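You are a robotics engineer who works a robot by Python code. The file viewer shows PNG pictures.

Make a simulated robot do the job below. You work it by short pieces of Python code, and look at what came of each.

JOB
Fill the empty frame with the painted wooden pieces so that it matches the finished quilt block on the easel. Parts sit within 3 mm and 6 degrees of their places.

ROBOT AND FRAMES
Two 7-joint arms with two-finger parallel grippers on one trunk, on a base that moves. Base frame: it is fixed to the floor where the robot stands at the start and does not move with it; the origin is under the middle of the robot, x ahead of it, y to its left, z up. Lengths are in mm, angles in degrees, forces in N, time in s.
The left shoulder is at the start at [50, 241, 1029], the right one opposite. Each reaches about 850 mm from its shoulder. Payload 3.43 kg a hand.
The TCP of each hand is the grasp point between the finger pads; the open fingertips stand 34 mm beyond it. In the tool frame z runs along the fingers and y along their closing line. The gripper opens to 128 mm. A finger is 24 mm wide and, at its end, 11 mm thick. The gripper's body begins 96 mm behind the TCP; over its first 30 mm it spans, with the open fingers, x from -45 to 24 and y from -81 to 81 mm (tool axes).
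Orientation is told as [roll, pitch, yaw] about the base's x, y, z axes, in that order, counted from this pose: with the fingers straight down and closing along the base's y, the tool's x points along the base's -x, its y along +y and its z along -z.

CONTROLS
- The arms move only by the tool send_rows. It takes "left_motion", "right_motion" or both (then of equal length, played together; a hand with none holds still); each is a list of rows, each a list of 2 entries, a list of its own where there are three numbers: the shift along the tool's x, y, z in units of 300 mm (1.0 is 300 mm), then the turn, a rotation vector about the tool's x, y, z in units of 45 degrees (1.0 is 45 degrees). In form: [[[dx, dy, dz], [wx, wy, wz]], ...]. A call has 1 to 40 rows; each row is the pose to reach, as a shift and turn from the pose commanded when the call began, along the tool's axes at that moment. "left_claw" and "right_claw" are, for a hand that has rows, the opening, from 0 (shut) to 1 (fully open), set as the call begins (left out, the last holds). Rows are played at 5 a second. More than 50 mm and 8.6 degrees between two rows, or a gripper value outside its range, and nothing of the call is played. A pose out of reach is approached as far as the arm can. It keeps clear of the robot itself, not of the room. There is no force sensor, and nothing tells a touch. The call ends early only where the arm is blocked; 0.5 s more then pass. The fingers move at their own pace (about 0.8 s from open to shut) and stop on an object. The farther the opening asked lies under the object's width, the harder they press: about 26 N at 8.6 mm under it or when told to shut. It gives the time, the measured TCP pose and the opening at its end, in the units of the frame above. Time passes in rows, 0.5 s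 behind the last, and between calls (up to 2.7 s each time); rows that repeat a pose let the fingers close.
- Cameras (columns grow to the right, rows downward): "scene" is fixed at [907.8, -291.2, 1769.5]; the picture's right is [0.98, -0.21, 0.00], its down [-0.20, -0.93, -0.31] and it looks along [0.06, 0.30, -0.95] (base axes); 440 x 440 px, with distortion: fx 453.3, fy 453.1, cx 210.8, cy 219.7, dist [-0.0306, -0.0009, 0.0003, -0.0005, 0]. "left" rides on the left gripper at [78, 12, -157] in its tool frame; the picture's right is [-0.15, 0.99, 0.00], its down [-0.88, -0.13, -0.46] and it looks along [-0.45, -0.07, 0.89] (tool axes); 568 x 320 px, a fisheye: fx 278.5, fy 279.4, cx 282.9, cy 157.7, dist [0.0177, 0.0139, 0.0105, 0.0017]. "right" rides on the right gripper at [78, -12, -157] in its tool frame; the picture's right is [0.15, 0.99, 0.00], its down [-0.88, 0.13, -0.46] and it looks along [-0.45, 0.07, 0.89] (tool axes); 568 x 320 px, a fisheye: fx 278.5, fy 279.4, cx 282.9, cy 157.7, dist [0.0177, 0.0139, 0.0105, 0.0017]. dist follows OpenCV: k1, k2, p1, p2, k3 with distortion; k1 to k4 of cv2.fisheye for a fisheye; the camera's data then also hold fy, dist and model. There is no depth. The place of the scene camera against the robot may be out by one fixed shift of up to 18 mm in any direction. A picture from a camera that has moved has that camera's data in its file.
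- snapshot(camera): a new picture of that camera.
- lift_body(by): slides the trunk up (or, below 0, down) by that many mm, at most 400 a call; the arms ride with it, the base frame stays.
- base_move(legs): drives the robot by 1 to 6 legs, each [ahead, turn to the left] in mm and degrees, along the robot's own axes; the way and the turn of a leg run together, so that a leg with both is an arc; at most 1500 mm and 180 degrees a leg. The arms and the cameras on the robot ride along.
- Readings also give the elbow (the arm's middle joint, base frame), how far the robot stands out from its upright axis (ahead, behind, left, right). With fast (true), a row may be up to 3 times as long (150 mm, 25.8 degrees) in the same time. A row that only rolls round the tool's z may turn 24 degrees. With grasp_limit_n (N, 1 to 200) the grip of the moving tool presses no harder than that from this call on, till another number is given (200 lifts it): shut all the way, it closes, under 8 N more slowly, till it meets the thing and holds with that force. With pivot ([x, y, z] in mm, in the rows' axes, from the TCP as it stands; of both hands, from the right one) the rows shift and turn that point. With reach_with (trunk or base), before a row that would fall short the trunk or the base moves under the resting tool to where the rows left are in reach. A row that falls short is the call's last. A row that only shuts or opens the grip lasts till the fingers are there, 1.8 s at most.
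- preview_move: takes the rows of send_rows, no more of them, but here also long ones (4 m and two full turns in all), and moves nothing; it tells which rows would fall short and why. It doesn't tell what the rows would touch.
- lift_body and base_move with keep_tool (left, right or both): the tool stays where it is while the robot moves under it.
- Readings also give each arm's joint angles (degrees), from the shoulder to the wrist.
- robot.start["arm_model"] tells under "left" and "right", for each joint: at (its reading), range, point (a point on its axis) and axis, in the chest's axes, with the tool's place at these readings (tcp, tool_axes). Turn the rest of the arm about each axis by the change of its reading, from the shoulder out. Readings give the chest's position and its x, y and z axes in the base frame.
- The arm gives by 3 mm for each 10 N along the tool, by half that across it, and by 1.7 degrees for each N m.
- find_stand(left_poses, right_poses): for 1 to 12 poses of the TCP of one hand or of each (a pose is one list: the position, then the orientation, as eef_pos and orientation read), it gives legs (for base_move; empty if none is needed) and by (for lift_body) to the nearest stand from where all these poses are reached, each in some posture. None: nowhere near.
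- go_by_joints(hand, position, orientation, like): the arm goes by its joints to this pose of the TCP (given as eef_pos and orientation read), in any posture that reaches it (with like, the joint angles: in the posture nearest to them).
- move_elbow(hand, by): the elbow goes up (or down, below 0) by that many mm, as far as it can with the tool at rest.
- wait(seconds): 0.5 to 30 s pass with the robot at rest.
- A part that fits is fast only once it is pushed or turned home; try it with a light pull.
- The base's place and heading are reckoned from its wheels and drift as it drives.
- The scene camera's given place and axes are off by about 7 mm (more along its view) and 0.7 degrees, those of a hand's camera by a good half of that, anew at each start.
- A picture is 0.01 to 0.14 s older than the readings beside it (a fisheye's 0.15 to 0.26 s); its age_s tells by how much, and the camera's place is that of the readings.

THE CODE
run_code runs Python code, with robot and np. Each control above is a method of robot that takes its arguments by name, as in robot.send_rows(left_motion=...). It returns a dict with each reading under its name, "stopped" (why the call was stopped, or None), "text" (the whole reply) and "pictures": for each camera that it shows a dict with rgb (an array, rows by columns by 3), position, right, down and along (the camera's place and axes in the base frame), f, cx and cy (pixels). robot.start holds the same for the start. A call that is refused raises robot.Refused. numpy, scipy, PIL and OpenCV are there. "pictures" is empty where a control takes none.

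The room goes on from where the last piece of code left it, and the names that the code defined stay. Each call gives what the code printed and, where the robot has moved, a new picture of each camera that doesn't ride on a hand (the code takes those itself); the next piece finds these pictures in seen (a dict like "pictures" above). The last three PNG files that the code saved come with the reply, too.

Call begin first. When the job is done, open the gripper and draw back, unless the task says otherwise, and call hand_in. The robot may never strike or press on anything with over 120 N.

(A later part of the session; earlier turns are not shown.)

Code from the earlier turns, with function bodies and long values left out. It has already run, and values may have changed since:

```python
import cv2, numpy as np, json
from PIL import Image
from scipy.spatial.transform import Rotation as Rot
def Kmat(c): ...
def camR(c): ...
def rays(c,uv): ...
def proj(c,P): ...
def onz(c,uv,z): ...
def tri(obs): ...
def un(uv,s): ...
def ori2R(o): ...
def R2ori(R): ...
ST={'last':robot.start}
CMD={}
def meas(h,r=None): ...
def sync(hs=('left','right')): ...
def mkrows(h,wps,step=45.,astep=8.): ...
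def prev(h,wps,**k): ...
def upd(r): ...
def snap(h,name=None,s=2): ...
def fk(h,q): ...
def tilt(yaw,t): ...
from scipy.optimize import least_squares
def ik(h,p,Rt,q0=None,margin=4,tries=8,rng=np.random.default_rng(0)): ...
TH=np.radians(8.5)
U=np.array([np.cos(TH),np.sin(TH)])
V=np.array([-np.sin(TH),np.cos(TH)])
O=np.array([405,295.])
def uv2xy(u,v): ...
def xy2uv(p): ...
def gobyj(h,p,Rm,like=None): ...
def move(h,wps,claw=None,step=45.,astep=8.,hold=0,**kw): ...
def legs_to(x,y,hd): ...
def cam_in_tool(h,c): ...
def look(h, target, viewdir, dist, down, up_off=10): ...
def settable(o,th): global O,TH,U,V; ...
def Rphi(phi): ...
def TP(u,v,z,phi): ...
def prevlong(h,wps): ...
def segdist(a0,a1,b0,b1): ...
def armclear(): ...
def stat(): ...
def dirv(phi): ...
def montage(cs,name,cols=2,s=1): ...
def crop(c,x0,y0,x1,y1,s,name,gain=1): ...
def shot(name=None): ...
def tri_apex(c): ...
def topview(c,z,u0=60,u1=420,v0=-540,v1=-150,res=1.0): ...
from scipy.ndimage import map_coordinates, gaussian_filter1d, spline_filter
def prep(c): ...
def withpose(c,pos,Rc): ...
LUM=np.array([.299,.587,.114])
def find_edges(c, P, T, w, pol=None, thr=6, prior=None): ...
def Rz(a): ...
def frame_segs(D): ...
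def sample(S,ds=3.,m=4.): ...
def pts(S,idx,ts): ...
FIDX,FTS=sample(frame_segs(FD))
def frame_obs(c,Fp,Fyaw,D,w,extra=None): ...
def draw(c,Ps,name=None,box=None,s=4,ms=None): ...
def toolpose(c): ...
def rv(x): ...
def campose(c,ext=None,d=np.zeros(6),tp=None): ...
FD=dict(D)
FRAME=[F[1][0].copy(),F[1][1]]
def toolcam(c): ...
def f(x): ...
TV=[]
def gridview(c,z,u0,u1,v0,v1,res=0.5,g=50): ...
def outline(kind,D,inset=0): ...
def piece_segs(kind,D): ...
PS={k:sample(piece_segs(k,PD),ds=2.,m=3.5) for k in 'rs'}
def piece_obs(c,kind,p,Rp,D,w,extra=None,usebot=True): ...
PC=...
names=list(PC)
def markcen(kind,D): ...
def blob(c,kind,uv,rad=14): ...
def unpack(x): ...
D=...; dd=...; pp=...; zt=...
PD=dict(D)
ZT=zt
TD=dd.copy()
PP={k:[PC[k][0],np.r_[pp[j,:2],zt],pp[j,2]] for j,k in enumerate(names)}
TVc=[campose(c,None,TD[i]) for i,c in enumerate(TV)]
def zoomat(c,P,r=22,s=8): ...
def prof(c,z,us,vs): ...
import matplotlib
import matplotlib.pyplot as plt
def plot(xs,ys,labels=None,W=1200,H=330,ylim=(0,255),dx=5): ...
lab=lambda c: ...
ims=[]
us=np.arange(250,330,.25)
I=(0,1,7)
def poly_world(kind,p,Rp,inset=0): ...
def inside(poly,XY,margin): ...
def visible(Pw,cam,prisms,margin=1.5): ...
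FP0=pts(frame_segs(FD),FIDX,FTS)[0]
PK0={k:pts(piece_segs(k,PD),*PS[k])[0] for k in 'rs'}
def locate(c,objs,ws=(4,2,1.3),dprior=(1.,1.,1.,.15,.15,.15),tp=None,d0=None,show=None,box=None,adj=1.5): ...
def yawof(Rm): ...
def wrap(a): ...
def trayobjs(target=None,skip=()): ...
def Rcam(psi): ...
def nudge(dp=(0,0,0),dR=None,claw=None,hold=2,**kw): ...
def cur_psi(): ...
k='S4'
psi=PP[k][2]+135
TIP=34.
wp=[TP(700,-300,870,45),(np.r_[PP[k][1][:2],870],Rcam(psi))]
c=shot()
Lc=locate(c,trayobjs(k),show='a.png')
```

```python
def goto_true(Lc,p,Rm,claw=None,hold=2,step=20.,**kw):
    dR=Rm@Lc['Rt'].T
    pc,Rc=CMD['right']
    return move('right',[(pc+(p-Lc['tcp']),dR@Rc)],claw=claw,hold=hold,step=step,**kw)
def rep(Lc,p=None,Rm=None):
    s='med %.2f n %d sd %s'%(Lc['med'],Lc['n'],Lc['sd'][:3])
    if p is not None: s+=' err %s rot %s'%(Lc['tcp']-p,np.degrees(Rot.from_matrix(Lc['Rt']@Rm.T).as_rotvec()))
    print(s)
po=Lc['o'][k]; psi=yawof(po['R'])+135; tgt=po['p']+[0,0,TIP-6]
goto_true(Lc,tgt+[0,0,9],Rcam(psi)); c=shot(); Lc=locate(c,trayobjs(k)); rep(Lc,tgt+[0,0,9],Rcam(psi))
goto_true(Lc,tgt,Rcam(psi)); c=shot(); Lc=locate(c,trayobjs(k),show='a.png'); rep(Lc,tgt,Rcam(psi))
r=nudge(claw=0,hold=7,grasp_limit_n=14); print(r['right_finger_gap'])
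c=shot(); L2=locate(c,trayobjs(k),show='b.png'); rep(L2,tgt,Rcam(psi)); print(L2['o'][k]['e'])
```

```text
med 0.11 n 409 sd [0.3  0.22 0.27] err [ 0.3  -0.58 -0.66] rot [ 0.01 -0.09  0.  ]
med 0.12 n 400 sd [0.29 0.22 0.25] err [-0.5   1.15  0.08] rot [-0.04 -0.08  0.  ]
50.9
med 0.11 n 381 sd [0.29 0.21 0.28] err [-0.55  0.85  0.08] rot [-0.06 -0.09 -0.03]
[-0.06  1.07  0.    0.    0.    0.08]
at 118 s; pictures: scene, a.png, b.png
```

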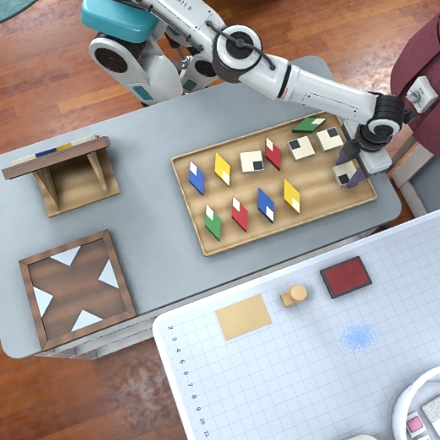

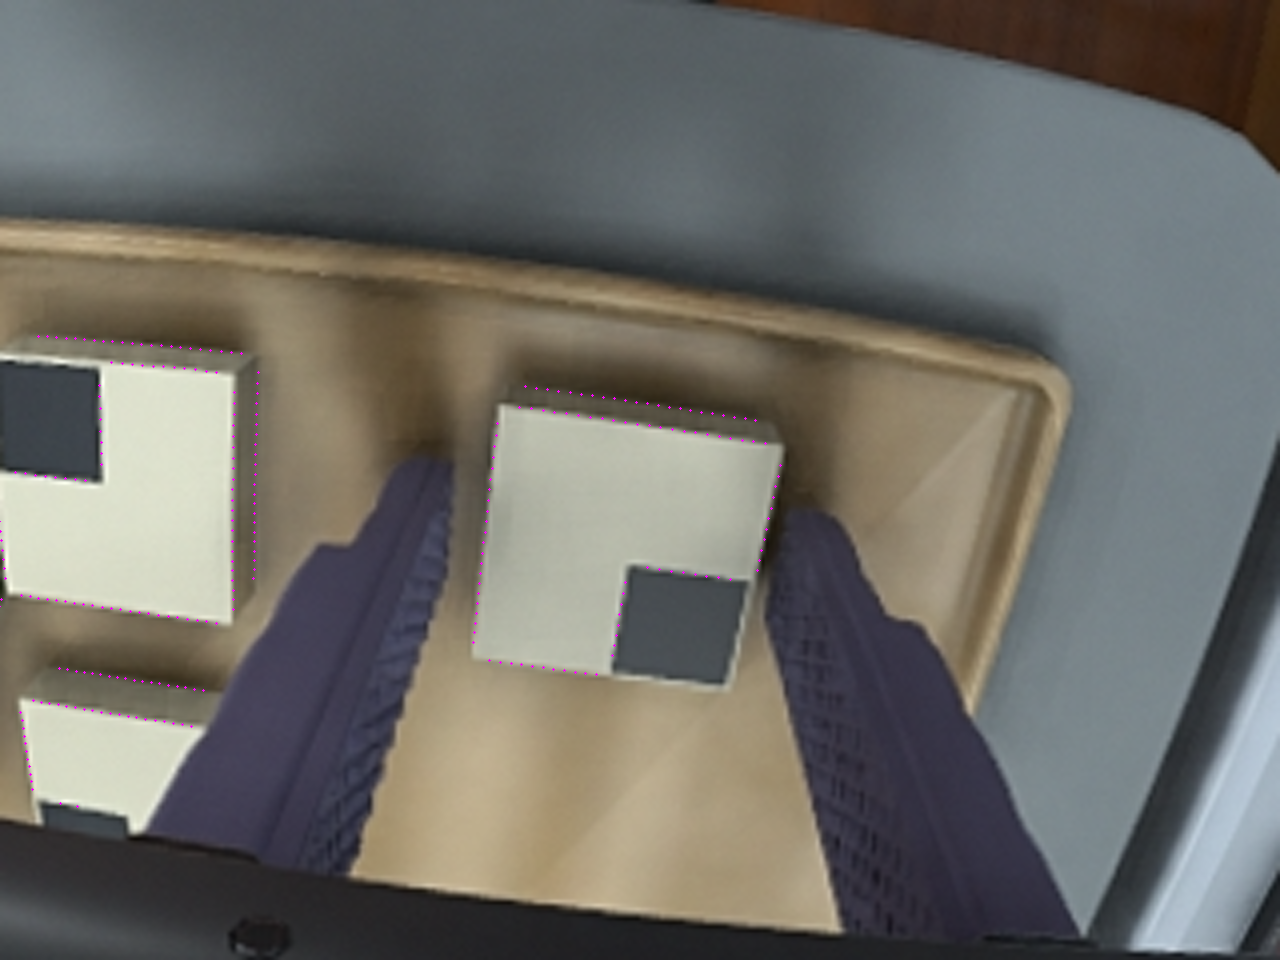

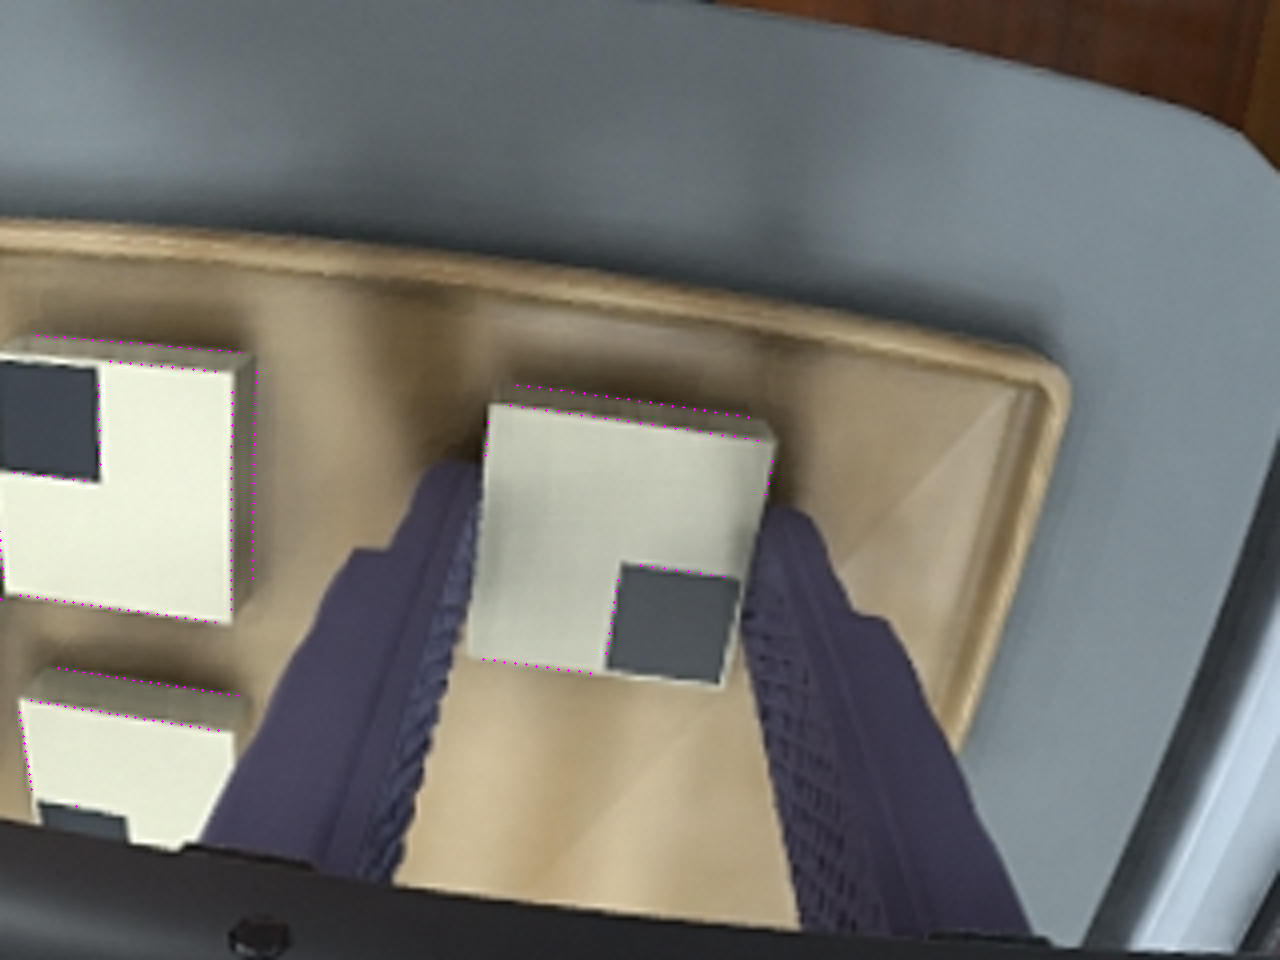

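```python
def mkheld(k,L):
    o=L['o'][k]; return dict(name=k,kind=PP[k][0],p=L['Rt'].T@(o['p']-L['tcp']),R=L['Rt'].T@o['R'],held=True,sig=np.array([.7,.7,.7,1.,1.,1.]))
HELD=mkheld(k,L2); print(HELD['p'],R2ori(HELD['R']))
nudge([0,0,25],step=10,hold=3)
c=shot(); ob=trayobjs(skip=(k,)); ob[k]=HELD; L3=locate(c,ob,show='a.png'); rep(L3); print(L3['o'][k]['e'],L3['o'][k]['sd'],L3['o'][k]['med'],c['gap'])
```

```text
[ 0.51 -0.32 28.08] [  0.11  -0.   -45.2 ]
med 0.10 n 395 sd [0.32 0.24 0.39]
[ 0.02  0.04 -0.12 -0.39  0.5  -0.03] [0.13 0.09 0.38 0.76 0.34 0.26] 0.15259695424699388 50.9
at 120 s; pictures: scene, a.png
```

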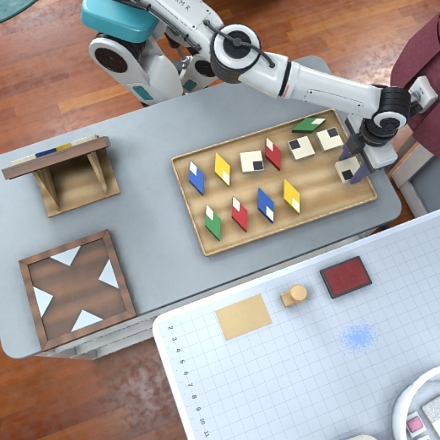

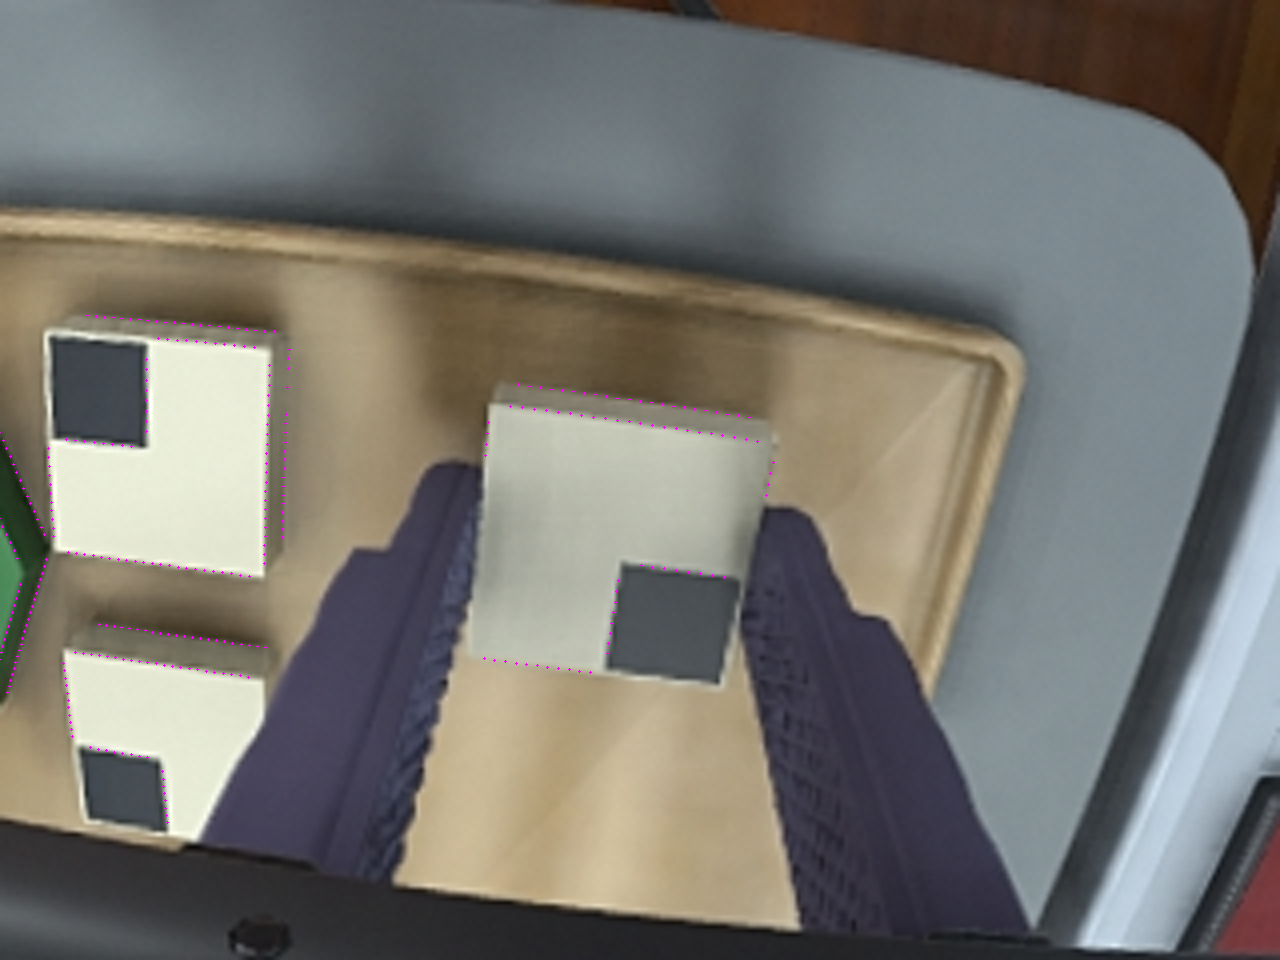

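```python
def frameobj(sig=(0,0,0,0,0,0)): return dict(kind='F',p=FRAME[0],R=Rz(FRAME[1]),sig=np.array(sig,float))
def allobjs(target=None,held=None,fs=(.7,.7,.5,0,0,.3)):
    ob=trayobjs(target,skip=(held['name'],) if held else ()); ob['F']=frameobj(fs)
    if held: ob[held['name']]=held
    return ob
move('right',[TP(800,-370,850,-20),TP(600,-400,850,-60)]); stat()
r=upd(robot.move_elbow(hand='right',by=60)); stat()
move('right',[TP(400,-415,850,-92)]); stat()
assert min(armclear())>125
move('right',[TP(400,-415,755.5+28+8,-92)],step=20,hold=3); stat()
c=shot(); L4=locate(c,allobjs(held=HELD),show='a.png',box=(20,0,550,240)); rep(L4); print(L4['o'][k]['p'],L4['o']['F']['e'],L4['o']['F']['n'])
p0=L4['tcp']-CMD['right'][0]
for dp in [(0,0,0),(0,0,0),(1,0,0),(1,0,0),(-1,0,0),(-1,0,0),(0,1,0),(0,1,0),(0,-1,0),(0,-1,0),(0,0,-1),(0,0,-1),(0,0,1)]:
    nudge(dp,hold=2); c=shot(); L4=locate(c,allobjs(held=HELD),ws=(2.5,1.3)); print(dp,L4['tcp']-CMD['right'][0]-p0,'read',toolpose(c)[0]-CMD['right'][0]-p0,ST['last']['t'])
```

```text
uvz [ 602.72 -399.23] 850.6 ori [-0.2, 0.2, 130.7] err [2.53 1.26 0.6 ] gap 50.9 q [65.8, 71.1, -68.0, 76.6, -97.2, 87.1, 22.7] elbow z 1102.7 clear [142, 142] chest [1009.6, 707.6, 1144.9] [1008.4, 711.1, -30.4]
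uvz [ 602.89 -399.36] 850.8 ori [-0.2, 0.1, 130.7] err [2.73 1.16 0.8 ] gap 50.9 q [98.6, 70.9, -113.0, 76.4, -83.6, 76.1, 22.7] elbow z 1155.2 clear [190, 194] chest [1009.6, 707.1, 1145.1] [1008.4, 711.1, -30.4]
uvz [ 400.52 -416.38] 851.8 ori [-0.1, 0.0, 98.9] err [ 0.76 -1.27  1.8 ] gap 50.9 q [98.7, 93.5, -109.2, 73.3, -87.4, 79.9, 30.2] elbow z 1139.4 clear [175, 166] chest [1009.7, 707.1, 1145.2] [1008.4, 711.1, -30.4]
uvz [ 400.46 -415.05] 791.8 ori [0.0, 0.0, 98.9] err [0.46 0.03 0.3 ] gap 50.9 q [91.3, 89.9, -114.7, 70.0, -81.6, 68.1, 28.8] elbow z 1137.9 clear [172, 154] chest [1009.6, 707.0, 1145.1] [1008.4, 711.1, -30.4]
med 0.09 n 1030 sd [0.23 0.24 0.24]
[942.36 -36.25 763.72] [-1.85 -1.23 -0.96  0.    0.    0.07] 336
(0, 0, 0) [ 0.2  -0.04  0.24] read [0.82 1.91 0.53] 127.0
(0, 0, 0) [ 0.25 -0.04  0.22] read [0.76 1.89 0.53] 127.7
(1, 0, 0) [ 0.34 -0.33  0.2 ] read [1.61 1.26 0.82] 128.4
(1, 0, 0) [ 0.32 -0.5  -0.02] read [0.35 0.78 1.32] 129.1
(-1, 0, 0) [ 0.32 -0.43 -0.08] read [1.29 0.5  1.12] 129.8
(-1, 0, 0) [ 0.08 -0.21 -0.18] read [1.37 1.25 1.31] 130.5
(0, 1, 0) [ 0.08 -1.17 -0.21] read [1.37 0.25 1.31] 131.2
(0, 1, 0) [ 0.59 -0.05  0.66] read [1.35 0.79 0.61] 131.9
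(0, -1, 0) [ 0.24 -0.23  0.57] read [1.09 0.92 1.42] 132.6
(0, -1, 0) [ 1.   -0.99  0.52] read [1.52 0.34 1.71] 133.4
(0, 0, -1) [ 0.47 -0.75  0.19] read [1.14 0.35 0.99] 134.1
(0, 0, -1) [ 0.49 -0.76  0.09] read [ 1.31 -0.39  0.85] 134.8
(0, 0, 1) [ 0.48 -0.75 -0.93] read [ 1.26 -0.39 -0.15] 135.5
at 136 s; pictures: scene
```

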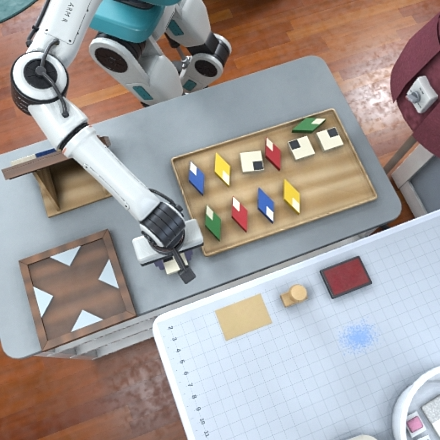

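```python
for dz in (-4,-2,-1,-1,-1,-1):
    nudge((0,0,dz),hold=2); c=shot(); L4=locate(c,allobjs(held=HELD),ws=(2.5,1.3))
    print(dz,'cmd z',CMD['right'][0][2].round(2),'tcp',L4['tcp'][2].round(2),'top',L4['o'][k]['p'][2].round(2),'inhand',L4['o'][k]['e'],'read',toolpose(c)[0][2].round(2))
    if L4['tcp'][2]-CMD['right'][0][2]-p0[2]>1.6: break
```

```text
-4 cmd z 786.5 tcp 786.62 top 758.5 inhand [ 0.02  0.04  0.04 -0.28 -0.18 -0.1 ] read 787.19
-2 cmd z 784.5 tcp 784.07 top 755.82 inhand [-0.05  0.06  0.17 -0.31 -0.33 -0.14] read 785.08
-1 cmd z 783.5 tcp 783.06 top 754.85 inhand [-0.03  0.05  0.13 -0.32 -0.27 -0.13] read 783.48
-1 cmd z 782.5 tcp 783.07 top 754.91 inhand [-0.01  0.05  0.09 -0.32 -0.23 -0.09] read 783.53
-1 cmd z 781.5 tcp 781.87 top 753.53 inhand [-0.1   0.06  0.26 -0.37 -0.45 -0.15] read 783.07
-1 cmd z 780.5 tcp 780.73 top 752.42 inhand [-0.08  0.05  0.23 -0.38 -0.46 -0.1 ] read 781.75
at 140 s; pictures: scene
```

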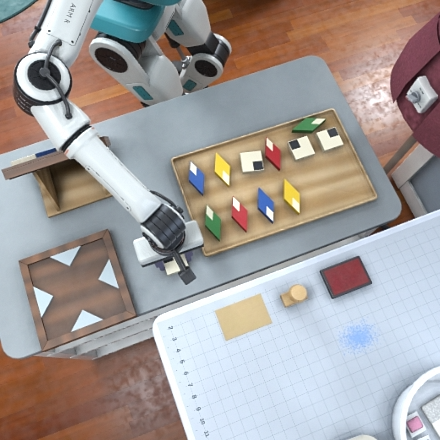

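```python
for dz in (-1,-1,-1,-1):
    nudge((0,0,dz),hold=2); c=shot(); L4=locate(c,allobjs(held=HELD),ws=(2.5,1.3),show='a.png',box=(100,0,500,240))
    print(dz,'cmd z',CMD['right'][0][2].round(2),'tcp',L4['tcp'][2].round(2),'top',L4['o'][k]['p'][2].round(2),'inhand',L4['o'][k]['e'],'read',toolpose(c)[0][2].round(2),L4['o']['F']['e'])
    if L4['o'][k]['p'][2]+28.08-CMD['right'][0][2]>1.6: break
```

```text
-1 cmd z 779.5 tcp 780.12 top 751.82 inhand [-0.09  0.05  0.23 -0.41 -0.46 -0.08] read 781.33 [-1.9  -1.48 -0.92  0.    0.    0.1 ]
-1 cmd z 778.5 tcp 780.13 top 751.9 inhand [-0.05  0.03  0.16 -0.32 -0.34 -0.06] read 781.33 [-1.93 -1.42 -0.9   0.    0.    0.08]
-1 cmd z 777.5 tcp 780.14 top 751.97 inhand [-0.01  0.03  0.09 -0.28 -0.24 -0.07] read 781.33 [-1.93 -1.49 -0.85  0.    0.    0.09]
at 142 s; pictures: scene, a.png
```

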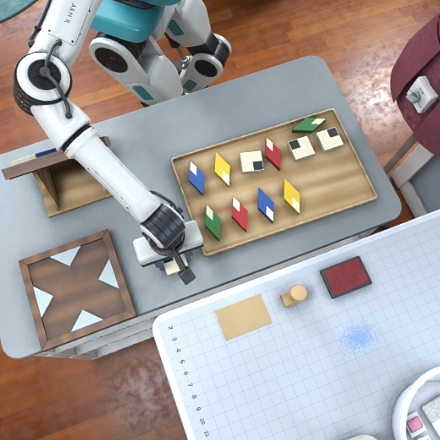

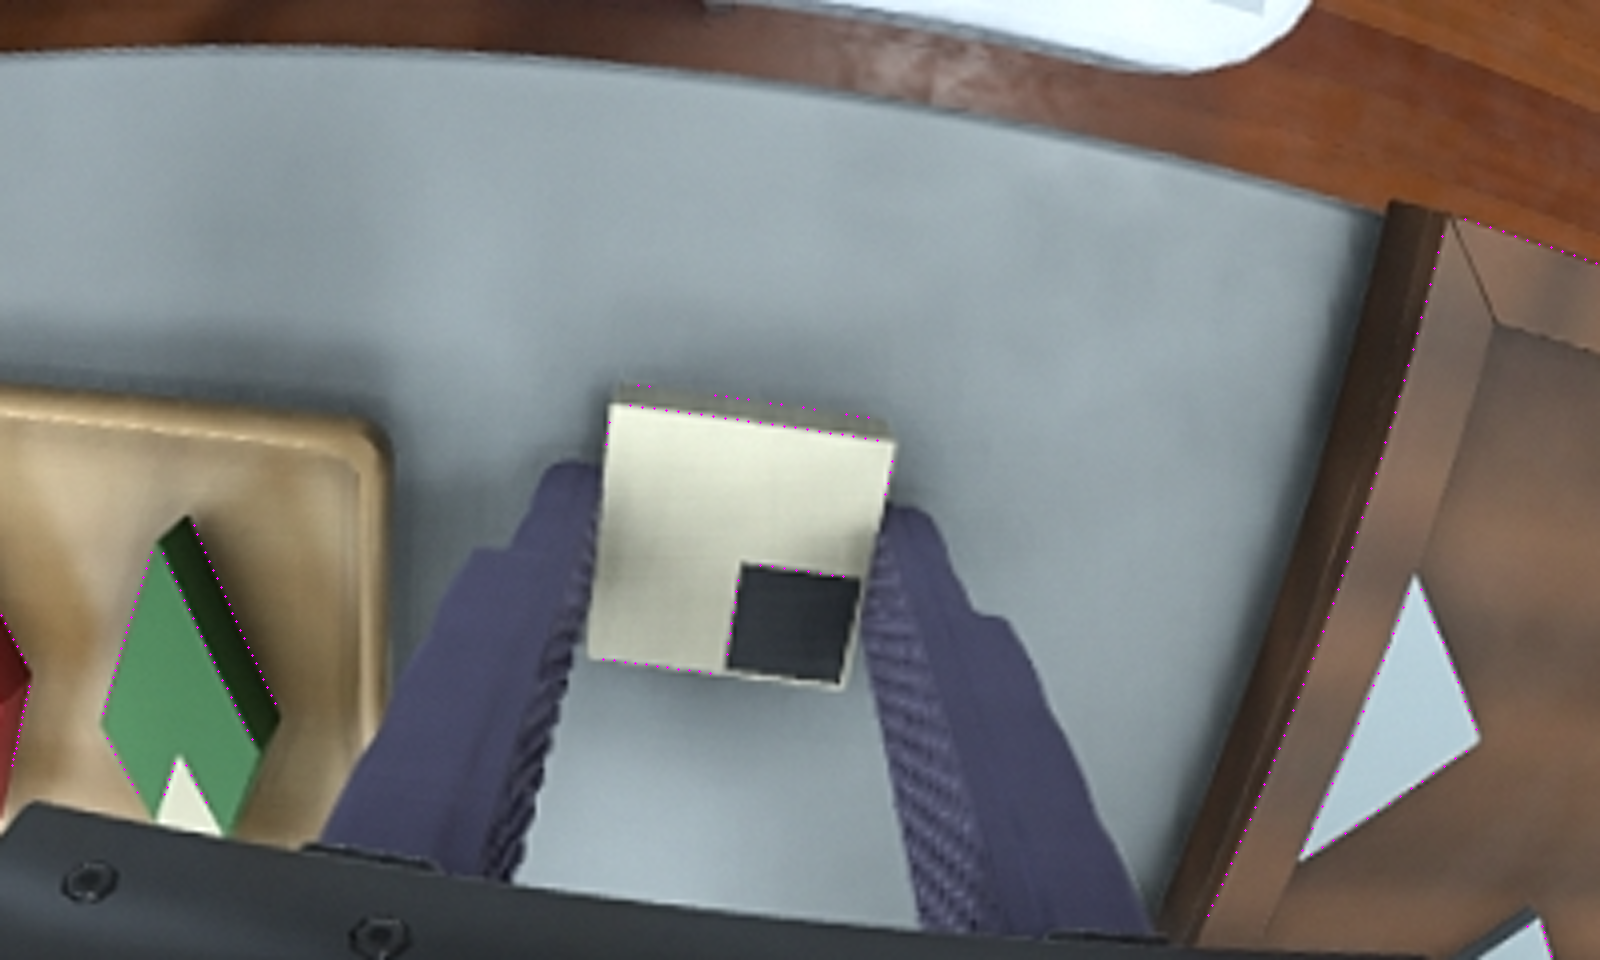

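```python
ZTAB=737.5
nudge((0,0,2),hold=1)
nudge(claw=62/128,hold=4)
PP[k]=['s',L4['o'][k]['p'].copy(),yawof(L4['o'][k]['R'])]
nudge((0,0,30),step=15); c=shot(); L5=locate(c,allobjs(target=k)); rep(L5); print(L5['o'][k]['e'])
PP[k]=['s',L5['o'][k]['p'].copy(),yawof(L5['o'][k]['R'])]
def hover(k,rel,off=0.,depth=6.,open_=None,via=()):
    """rel: tool x direction relative to the piece's marked corner; off: shift along tool x"""
    kind,p,a=PP[k]; psi=a+rel; W=PD['w'] if kind=='r' else PD['s']
    xy=p[:2]+off*dirv(psi)
    wp=list(via)+[(np.r_[xy,850],Rcam(psi))]
    move('right',wp,claw=(open_ or W+8)/128)
    move('right',[(np.r_[xy,p[2]+TIP+15],Rcam(psi))],hold=3,step=25); stat()
    c=shot(); Lc=locate(c,allobjs(k),show='a.png'); rep(Lc); print(Lc['o'][k]['e'],Lc['o'][k]['inl'])
    return Lc
def grip(k,Lc,rel,off=0.,depth=6.,force=14,tolxy=1.0,tolz=0.45):
    po=Lc['o'][k]; psi=yawof(po['R'])+rel; tgt=po['p']+np.r_[off*dirv(psi),TIP-depth]; Rm=Rcam(psi)
    assert po['inl']>0.8 and np.abs(po['e']).max()<3
    def look_(t):
        L=locate(shot(),allobjs(k),ws=(3,1.3)); 
        return L
    t1=tgt+[0,0,depth+3]
    goto_true(Lc,t1,Rm); Lc=look_(t1); rep(Lc,t1,Rm)
    assert np.linalg.norm((Lc['tcp']-t1)[:2])<2.2
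    for it in range(4):
        goto_true(Lc,tgt,Rm); Lc=look_(tgt); rep(Lc,tgt,Rm); e=Lc['tcp']-tgt
        if np.linalg.norm(e[:2])<tolxy and abs(e[2])<tolz: break
    r=nudge(claw=0,hold=7,grasp_limit_n=force)
    L2=locate(shot(),allobjs(k),ws=(3,1.3)); H=mkheld(k,L2); print('gap',r['right_finger_gap'],'in hand',H['p'],yawof(H['R']))
    nudge([0,0,25],step=10,hold=3)
    L3=locate(shot(),allobjs(held=H),show='b.png'); rep(L3); o=L3['o'][k]; print('after lift',o['e'],o['inl'],ST['last']['right_finger_gap'])
    assert o['inl']>0.8
    return H
k='S3'; rel=-135; print(PP[k][2]+rel-np.degrees(TH))
Lc=hover(k,rel,via=[TP(400,-410,850,-92),TP(650,-350,850,-92)])
```

```text
med 0.09 n 1125 sd [0.22 0.24 0.21]
[-0.06  0.88  0.    0.    0.   -0.08]
-92.08938518016778
uvz [ 864.88 -266.19] 809.6 ori [-0.1, 0.0, 98.9] err [-1.12 -0.35  2.96] gap 59.9 q [86.4, 33.2, -104.3, 66.7, -86.3, 73.8, 83.9] elbow z 1127.0 clear [254, 270] chest [1009.1, 707.0, 1149.7] [1008.4, 711.1, -30.4]
med 0.10 n 1014 sd [0.16 0.23 0.24]
[-0.02 -0.12  0.    0.    0.    0.1 ] 0.9595959595959596
at 150 s; pictures: scene, a.png
```

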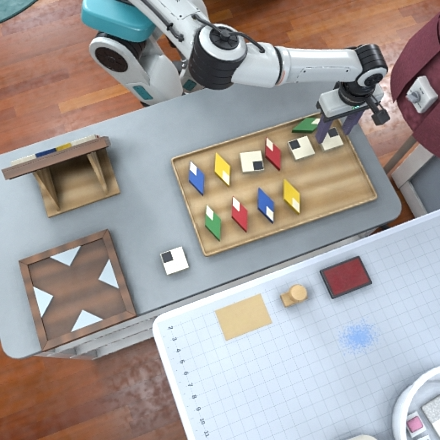

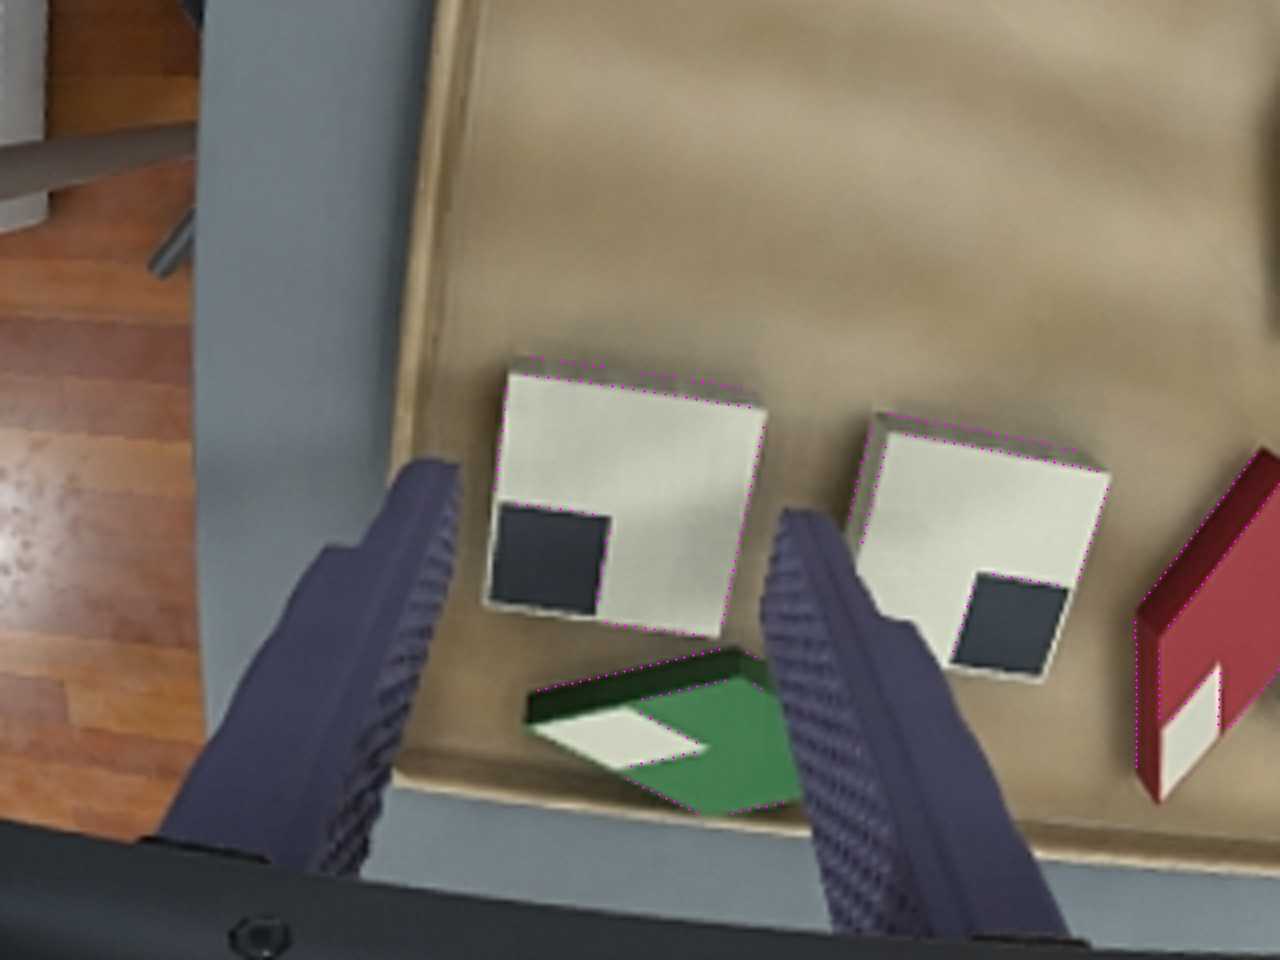

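```python
HELD=grip(k,Lc,rel,depth=4.)
move('right',[TP(800,-290,850,-92),TP(600,-330,850,-92),TP(405,-325,850,-92)]); stat()
assert min(armclear())>125
zt_=752+HELD['p'][2]
move('right',[TP(405,-325,zt_+5,-92)],step=20,hold=3); stat()
L4=locate(shot(),allobjs(held=HELD)); rep(L4); print(L4['o'][k]['p'],L4['o'][k]['e'])
nudge((0,0,751.3-L4['o'][k]['p'][2]),hold=3)
L4=locate(shot(),allobjs(held=HELD),show='a.png'); rep(L4); print(L4['o'][k]['p'],L4['o'][k]['e'])
```

```text
med 0.10 n 957 sd [0.16 0.21 0.22] err [ 0.61  0.33 -0.5 ] rot [-0.16 -0.06  0.03]
med 0.10 n 925 sd [0.16 0.21 0.21] err [-0.42 -0.09 -0.57] rot [-0.15 -0.09  0.06]
med 0.10 n 924 sd [0.16 0.21 0.21] err [-0.1   0.5  -0.46] rot [ 0.36  0.35 -0.39]
med 0.10 n 925 sd [0.16 0.21 0.21] err [ 0.22 -1.41 -0.01] rot [ 0.09 -0.37  0.23]
med 0.10 n 929 sd [0.16 0.21 0.21] err [-0.03  1.3  -0.08] rot [-0.3   0.26 -0.29]
gap 50.6 in hand [ 1.08 -0.31 29.72] -135.27258675323185
med 0.09 n 995 sd [0.17 0.24 0.29]
after lift [-0.18  0.    0.02 -0.24  0.75 -0.04] 0.9876543209876543 50.6
uvz [ 407.58 -325.11] 851.0 ori [-0.2, 0.1, 99.0] err [2.56 0.37 1.  ] gap 50.6 q [99.0, 108.1, -107.1, 100.0, -94.2, 82.0, 42.9] elbow z 1129.4 clear [183, 147] chest [1009.7, 706.5, 1146.7] [1008.4, 711.1, -30.4]
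uvz [ 405.34 -328.35] 788.3 ori [-0.1, 0.1, 99.0] err [ 0.96 -3.23  1.58] gap 50.6 q [94.4, 104.2, -115.8, 95.7, -93.3, 68.6, 42.8] elbow z 1134.8 clear [181, 122] chest [1009.9, 706.4, 1146.5] [1008.4, 711.1, -30.4]
med 0.08 n 1072 sd [0.13 0.17 0.18]
[931.32  51.22 756.5 ] [-0.16 -0.01  0.25 -0.09 -0.1  -0.  ]
med 0.09 n 1021 sd [0.13 0.17 0.18]
[931.72  51.93 752.85] [ 0.02 -0.03 -0.12 -0.13  0.33 -0.1 ]
at 162 s; pictures: scene, b.png, a.png
```

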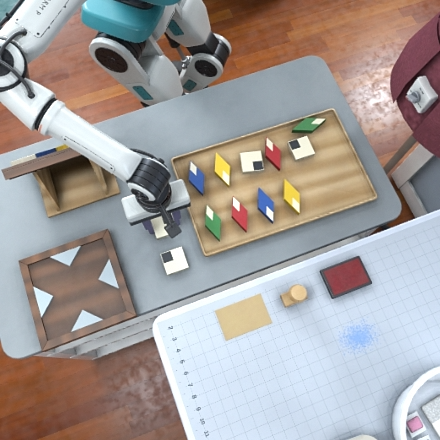

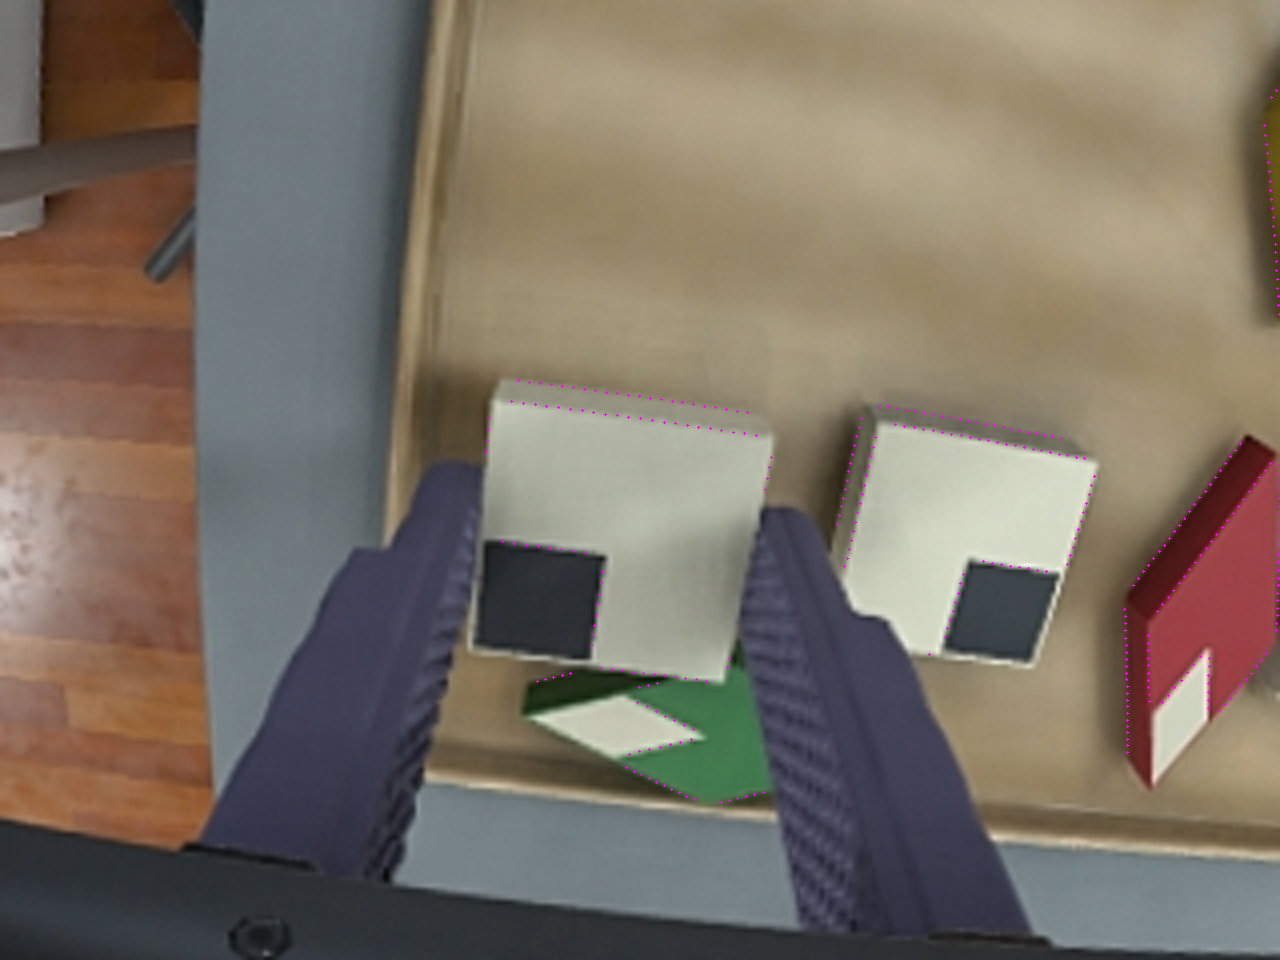

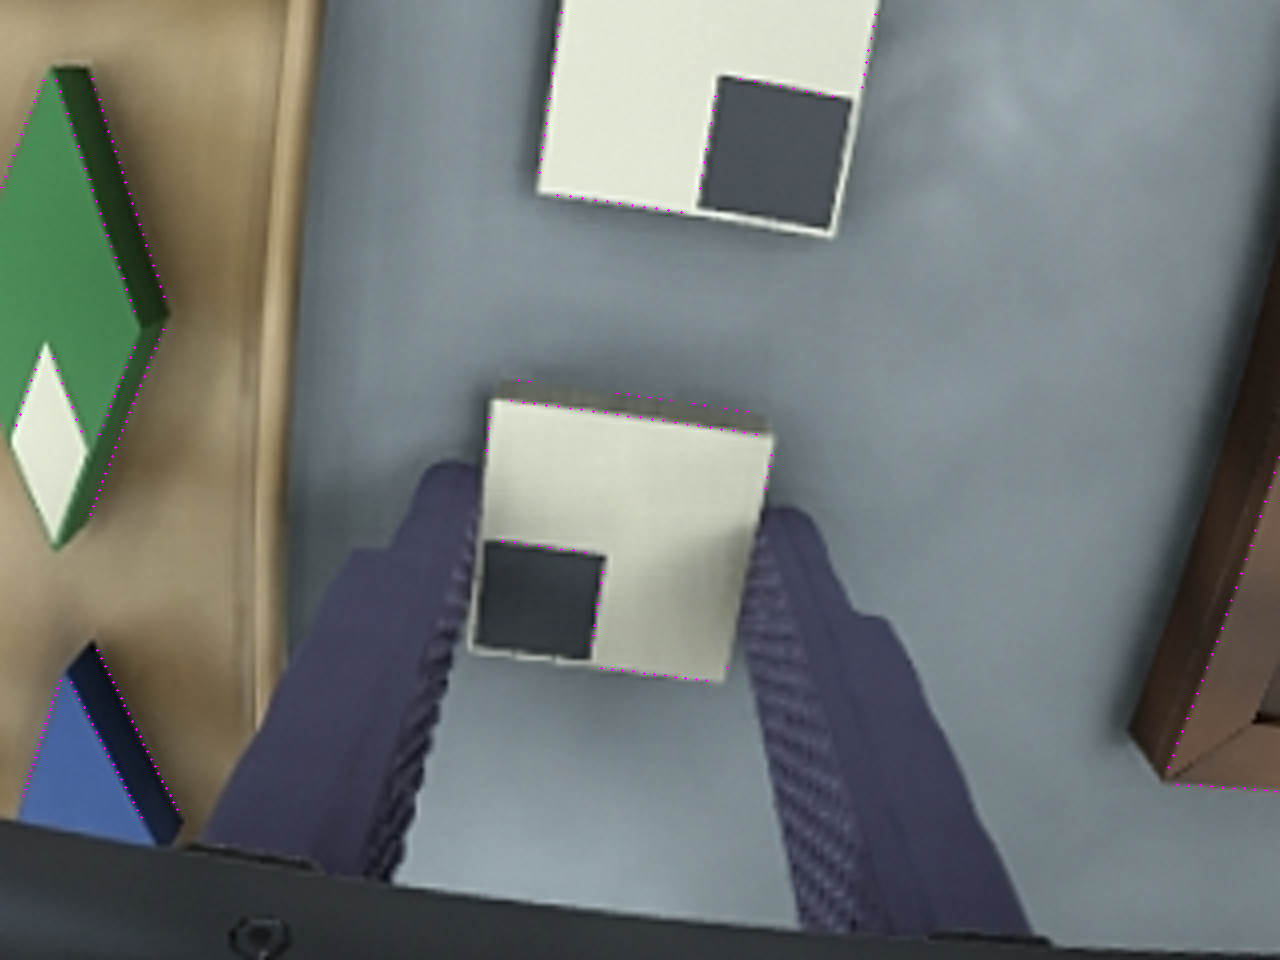

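```python
nudge(claw=60/128,hold=4)
PP[k]=['s',L4['o'][k]['p'].copy(),yawof(L4['o'][k]['R'])]; PP[k][1][2]=752
nudge((0,0,30),step=15); c=shot(); L5=locate(c,allobjs(target=k)); rep(L5); print(L5['o'][k]['e'])
PP[k]=['s',L5['o'][k]['p'].copy(),yawof(L5['o'][k]['R'])]
move('right',[TP(410,-340,880,-92),TP(600,-340,900,-92)],claw=1); stat()
r=ST['last'];ch=np.array(r['chest position']);CA=np.array(r['chest axes']).T
print('shoulder',xy2uv(ch+CA@np.array([50,-241,0])),'centre',xy2uv(ch),r['stands out'],r['left_eef_pos'],r['left_elbow'])
P=lambda u,v,z,phi:[float(a) for a in np.r_[TP(u,v,z,phi)[0],R2ori(Rphi(phi))]]
print(robot.find_stand(right_poses=[P(105,-470,795,-90),P(105,-470,860,-90),P(835,-211,785,-90),P(713,-371,785,-90)])['text'])
```

```text
med 0.09 n 1299 sd [0.13 0.17 0.16]
[-0.04  0.22  0.    0.    0.   -0.07]
uvz [ 601.45 -339.15] 898.6 ori [0.1, 0.3, 98.8] err [ 1.27  1.11 -1.4 ] gap 127.8 q [92.9, 79.1, -95.3, 94.7, -89.9, 87.5, 66.2] elbow z 1151.4 clear [183, 184] chest [1009.8, 707.0, 1146.3] [1008.4, 711.1, -30.4]
shoulder [482.31  87.04] centre [603.95 301.02] [503.0, 280.0, 499.0, 597.0] [1473.5, 664.8, 1128.9] [1427.3, 958.9, 1314.6]
legs: [[0.0, 45.0], [-212.1, 0.0], [0.0, -30.0]]
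by: -100.0
at 167 s; pictures: scene
```

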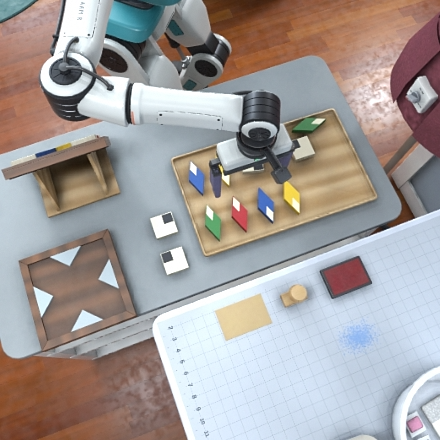

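```python
ph=ch+CA@np.array([430,-250,0]); ph[2]=950; print(xy2uv(ph))
wp=[(ph,Rphi(-60))]; print(prev('right',wp)); move('right',wp); stat()
def basestat():
    r=ST['last'];ch=np.array(r['chest position']);CA=np.array(r['chest axes']).T
    print('centre',xy2uv(r['robot x, y, heading'][:2]),xy2uv(ch),'heading',r['robot x, y, heading'][2]-np.degrees(TH),'shoulder',xy2uv(ch+CA@np.array([50,-241,0])),'knee',xy2uv(ch+CA@np.array([195,-185,0])),'hand',xy2uv(r['right_eef_pos']),r['stopped'])
r=upd(robot.base_move(legs=[[0,44]])); sync(); basestat()
```

```text
[ 761.68 -170.7 ]
every row is in reach
uvz [ 762.41 -171.83] 949.1 ori [0.2, 0.1, 130.9] err [ 0.93 -0.97 -0.9 ] gap 127.8 q [97.0, 54.9, -91.3, 110.0, -84.9, 93.0, 73.7] elbow z 1167.2 clear [224, 232] chest [1010.0, 707.1, 1146.1] [1008.4, 711.1, -30.4]
centre [605.26 303.11] [603.96 301.63] heading 1.3000000000000007 shoulder [659.54  61.86] knee [803.19 121.21] hand [1039.41   61.3 ] None
at 171 s; pictures: scene
```

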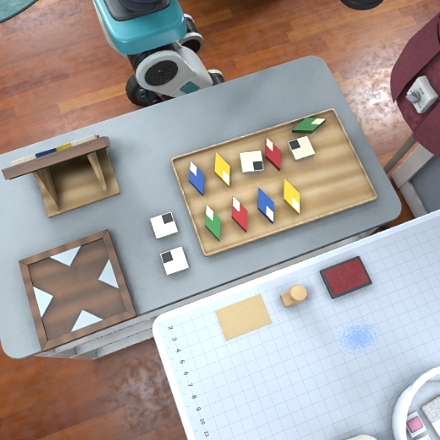

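```python
r=upd(robot.base_move(legs=[[0,4]])); sync(); basestat()
r=upd(robot.base_move(legs=[[-195,0]])); sync(); basestat()
c=shot('a.png')
```

```text
centre [605.1  303.85] [603.74 300.96] heading 5.300000000000001 shoulder [675.72  65.6 ] knee [814.94 134.71] hand [1056.24   91.09] None
centre [412.77 282.39] [412.77 282.39] heading 5.300000000000001 shoulder [484.88  47.06] knee [624.07 116.25] hand [864.44  72.99] None
at 174 s; pictures: scene, a.png
```

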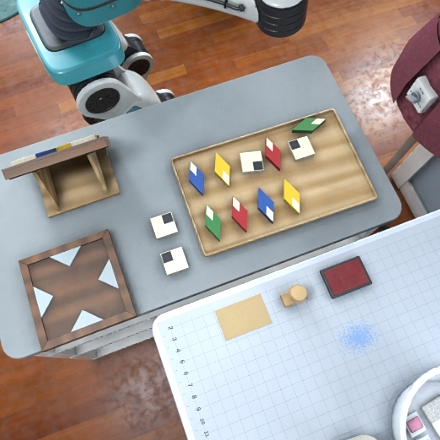

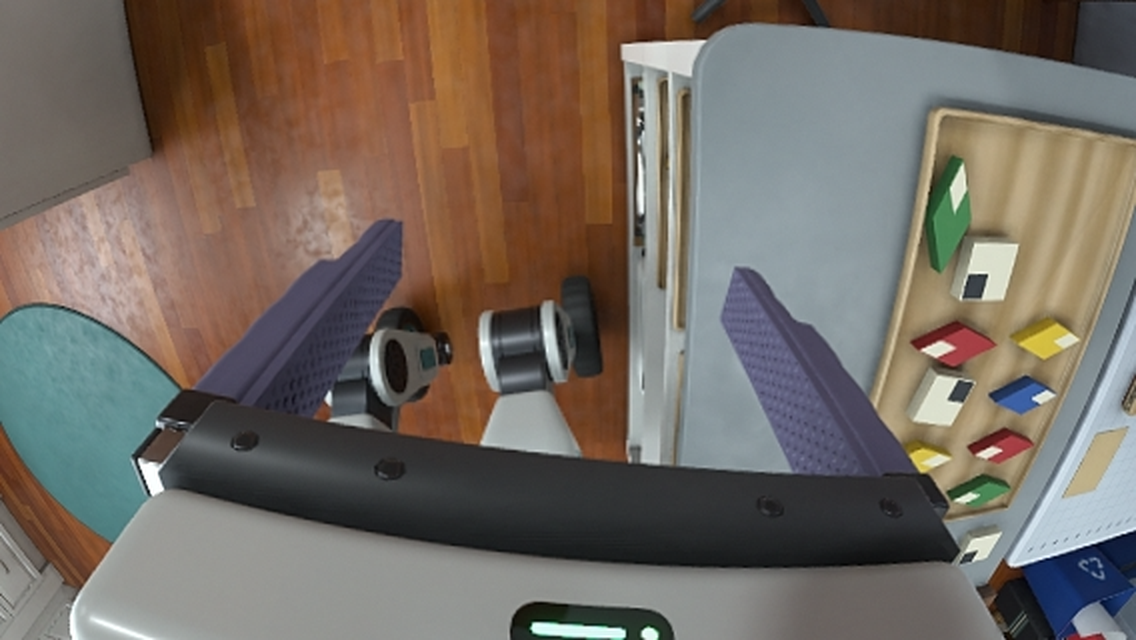

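```python
cc=campose(c)
print('table edge',xy2uv(onz(cc,un([(692,90),(688,280),(677,450)],2),ZTAB)))
print('shelf foot',xy2uv(onz(cc,un([(621,47),(628,250),(628,455)],2),0)))
print('wheel',xy2uv(onz(cc,un([(590,285),(601,365)],2),100)))
for z in (400,450,500): print('knee',z,xy2uv(onz(cc,un([(556,303),(575,345),(482,313)],2),z)))
for k_,uv in (('G1',(949,213)),('S2',(990,268)),('Y2',(1045,339))): print(k_,xy2uv(onz(cc,un(uv,2),ZT)),xy2uv(PP[k_][1]))
```

```text
table edge [[914.52 -13.61]
 [776.5   -8.85]
 [612.    -3.09]]
shelf foot [[942.09 -34.82]
 [521.24 -25.22]
 [-50.15  -7.45]]
wheel [[491.4   61.77]
 [302.41  50.67]]
knee 400 [[602.6  113.03]
 [531.66  91.57]
 [595.85 221.27]]
knee 450 [[626.77 109.71]
 [560.81  89.76]
 [620.5  210.34]]
knee 500 [[650.94 106.39]
 [589.97  87.94]
 [645.15 199.42]]
G1 [[ 827.65 -215.31]] [ 835.27 -210.91]
S2 [[ 779.34 -270.61]] [ 788.72 -263.36]
Y2 [[ 701.62 -368.62]] [ 713.52 -371.34]
at 174 s; pictures: none, as the robot has not moved
```

```python
r=upd(robot.base_move(legs=[[0,-33]])); sync(); basestat()
c=shot('a.png')
wp=[TP(600,-320,890,-90)]; print(prev('right',wp)); move('right',wp,hold=3); stat()
n1=shot()
Ps=[(PK0[v[0]]@Rz(v[2]).T+v[1],(255,0,255)) for v in PP.values()]+[(FP0@Rz(FRAME[1]).T+FRAME[0],(0,255,0))]
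draw(campose(n1),Ps,'b.png',box=(0,0,568,240),s=3);
```

```text
centre [414.19 283.44] [413.04 282.24] heading -26.1 shoulder [352.3   43.72] knee [507.17  30.47] hand [ 690.09 -130.17] None
every row is in reach
uvz [ 599.86 -321.14] 890.9 ori [0.3, 0.1, 100.8] err [ 0.08 -1.15  0.9 ] gap 127.8 q [88.8, 76.2, -91.7, 95.2, -90.7, 87.3, 83.0] elbow z 1141.7 clear [179, 201] chest [825.8, 653.3, 1146.0] [826.6, 654.5, -15.4]
at 179 s; pictures: scene, a.png, b.png
```

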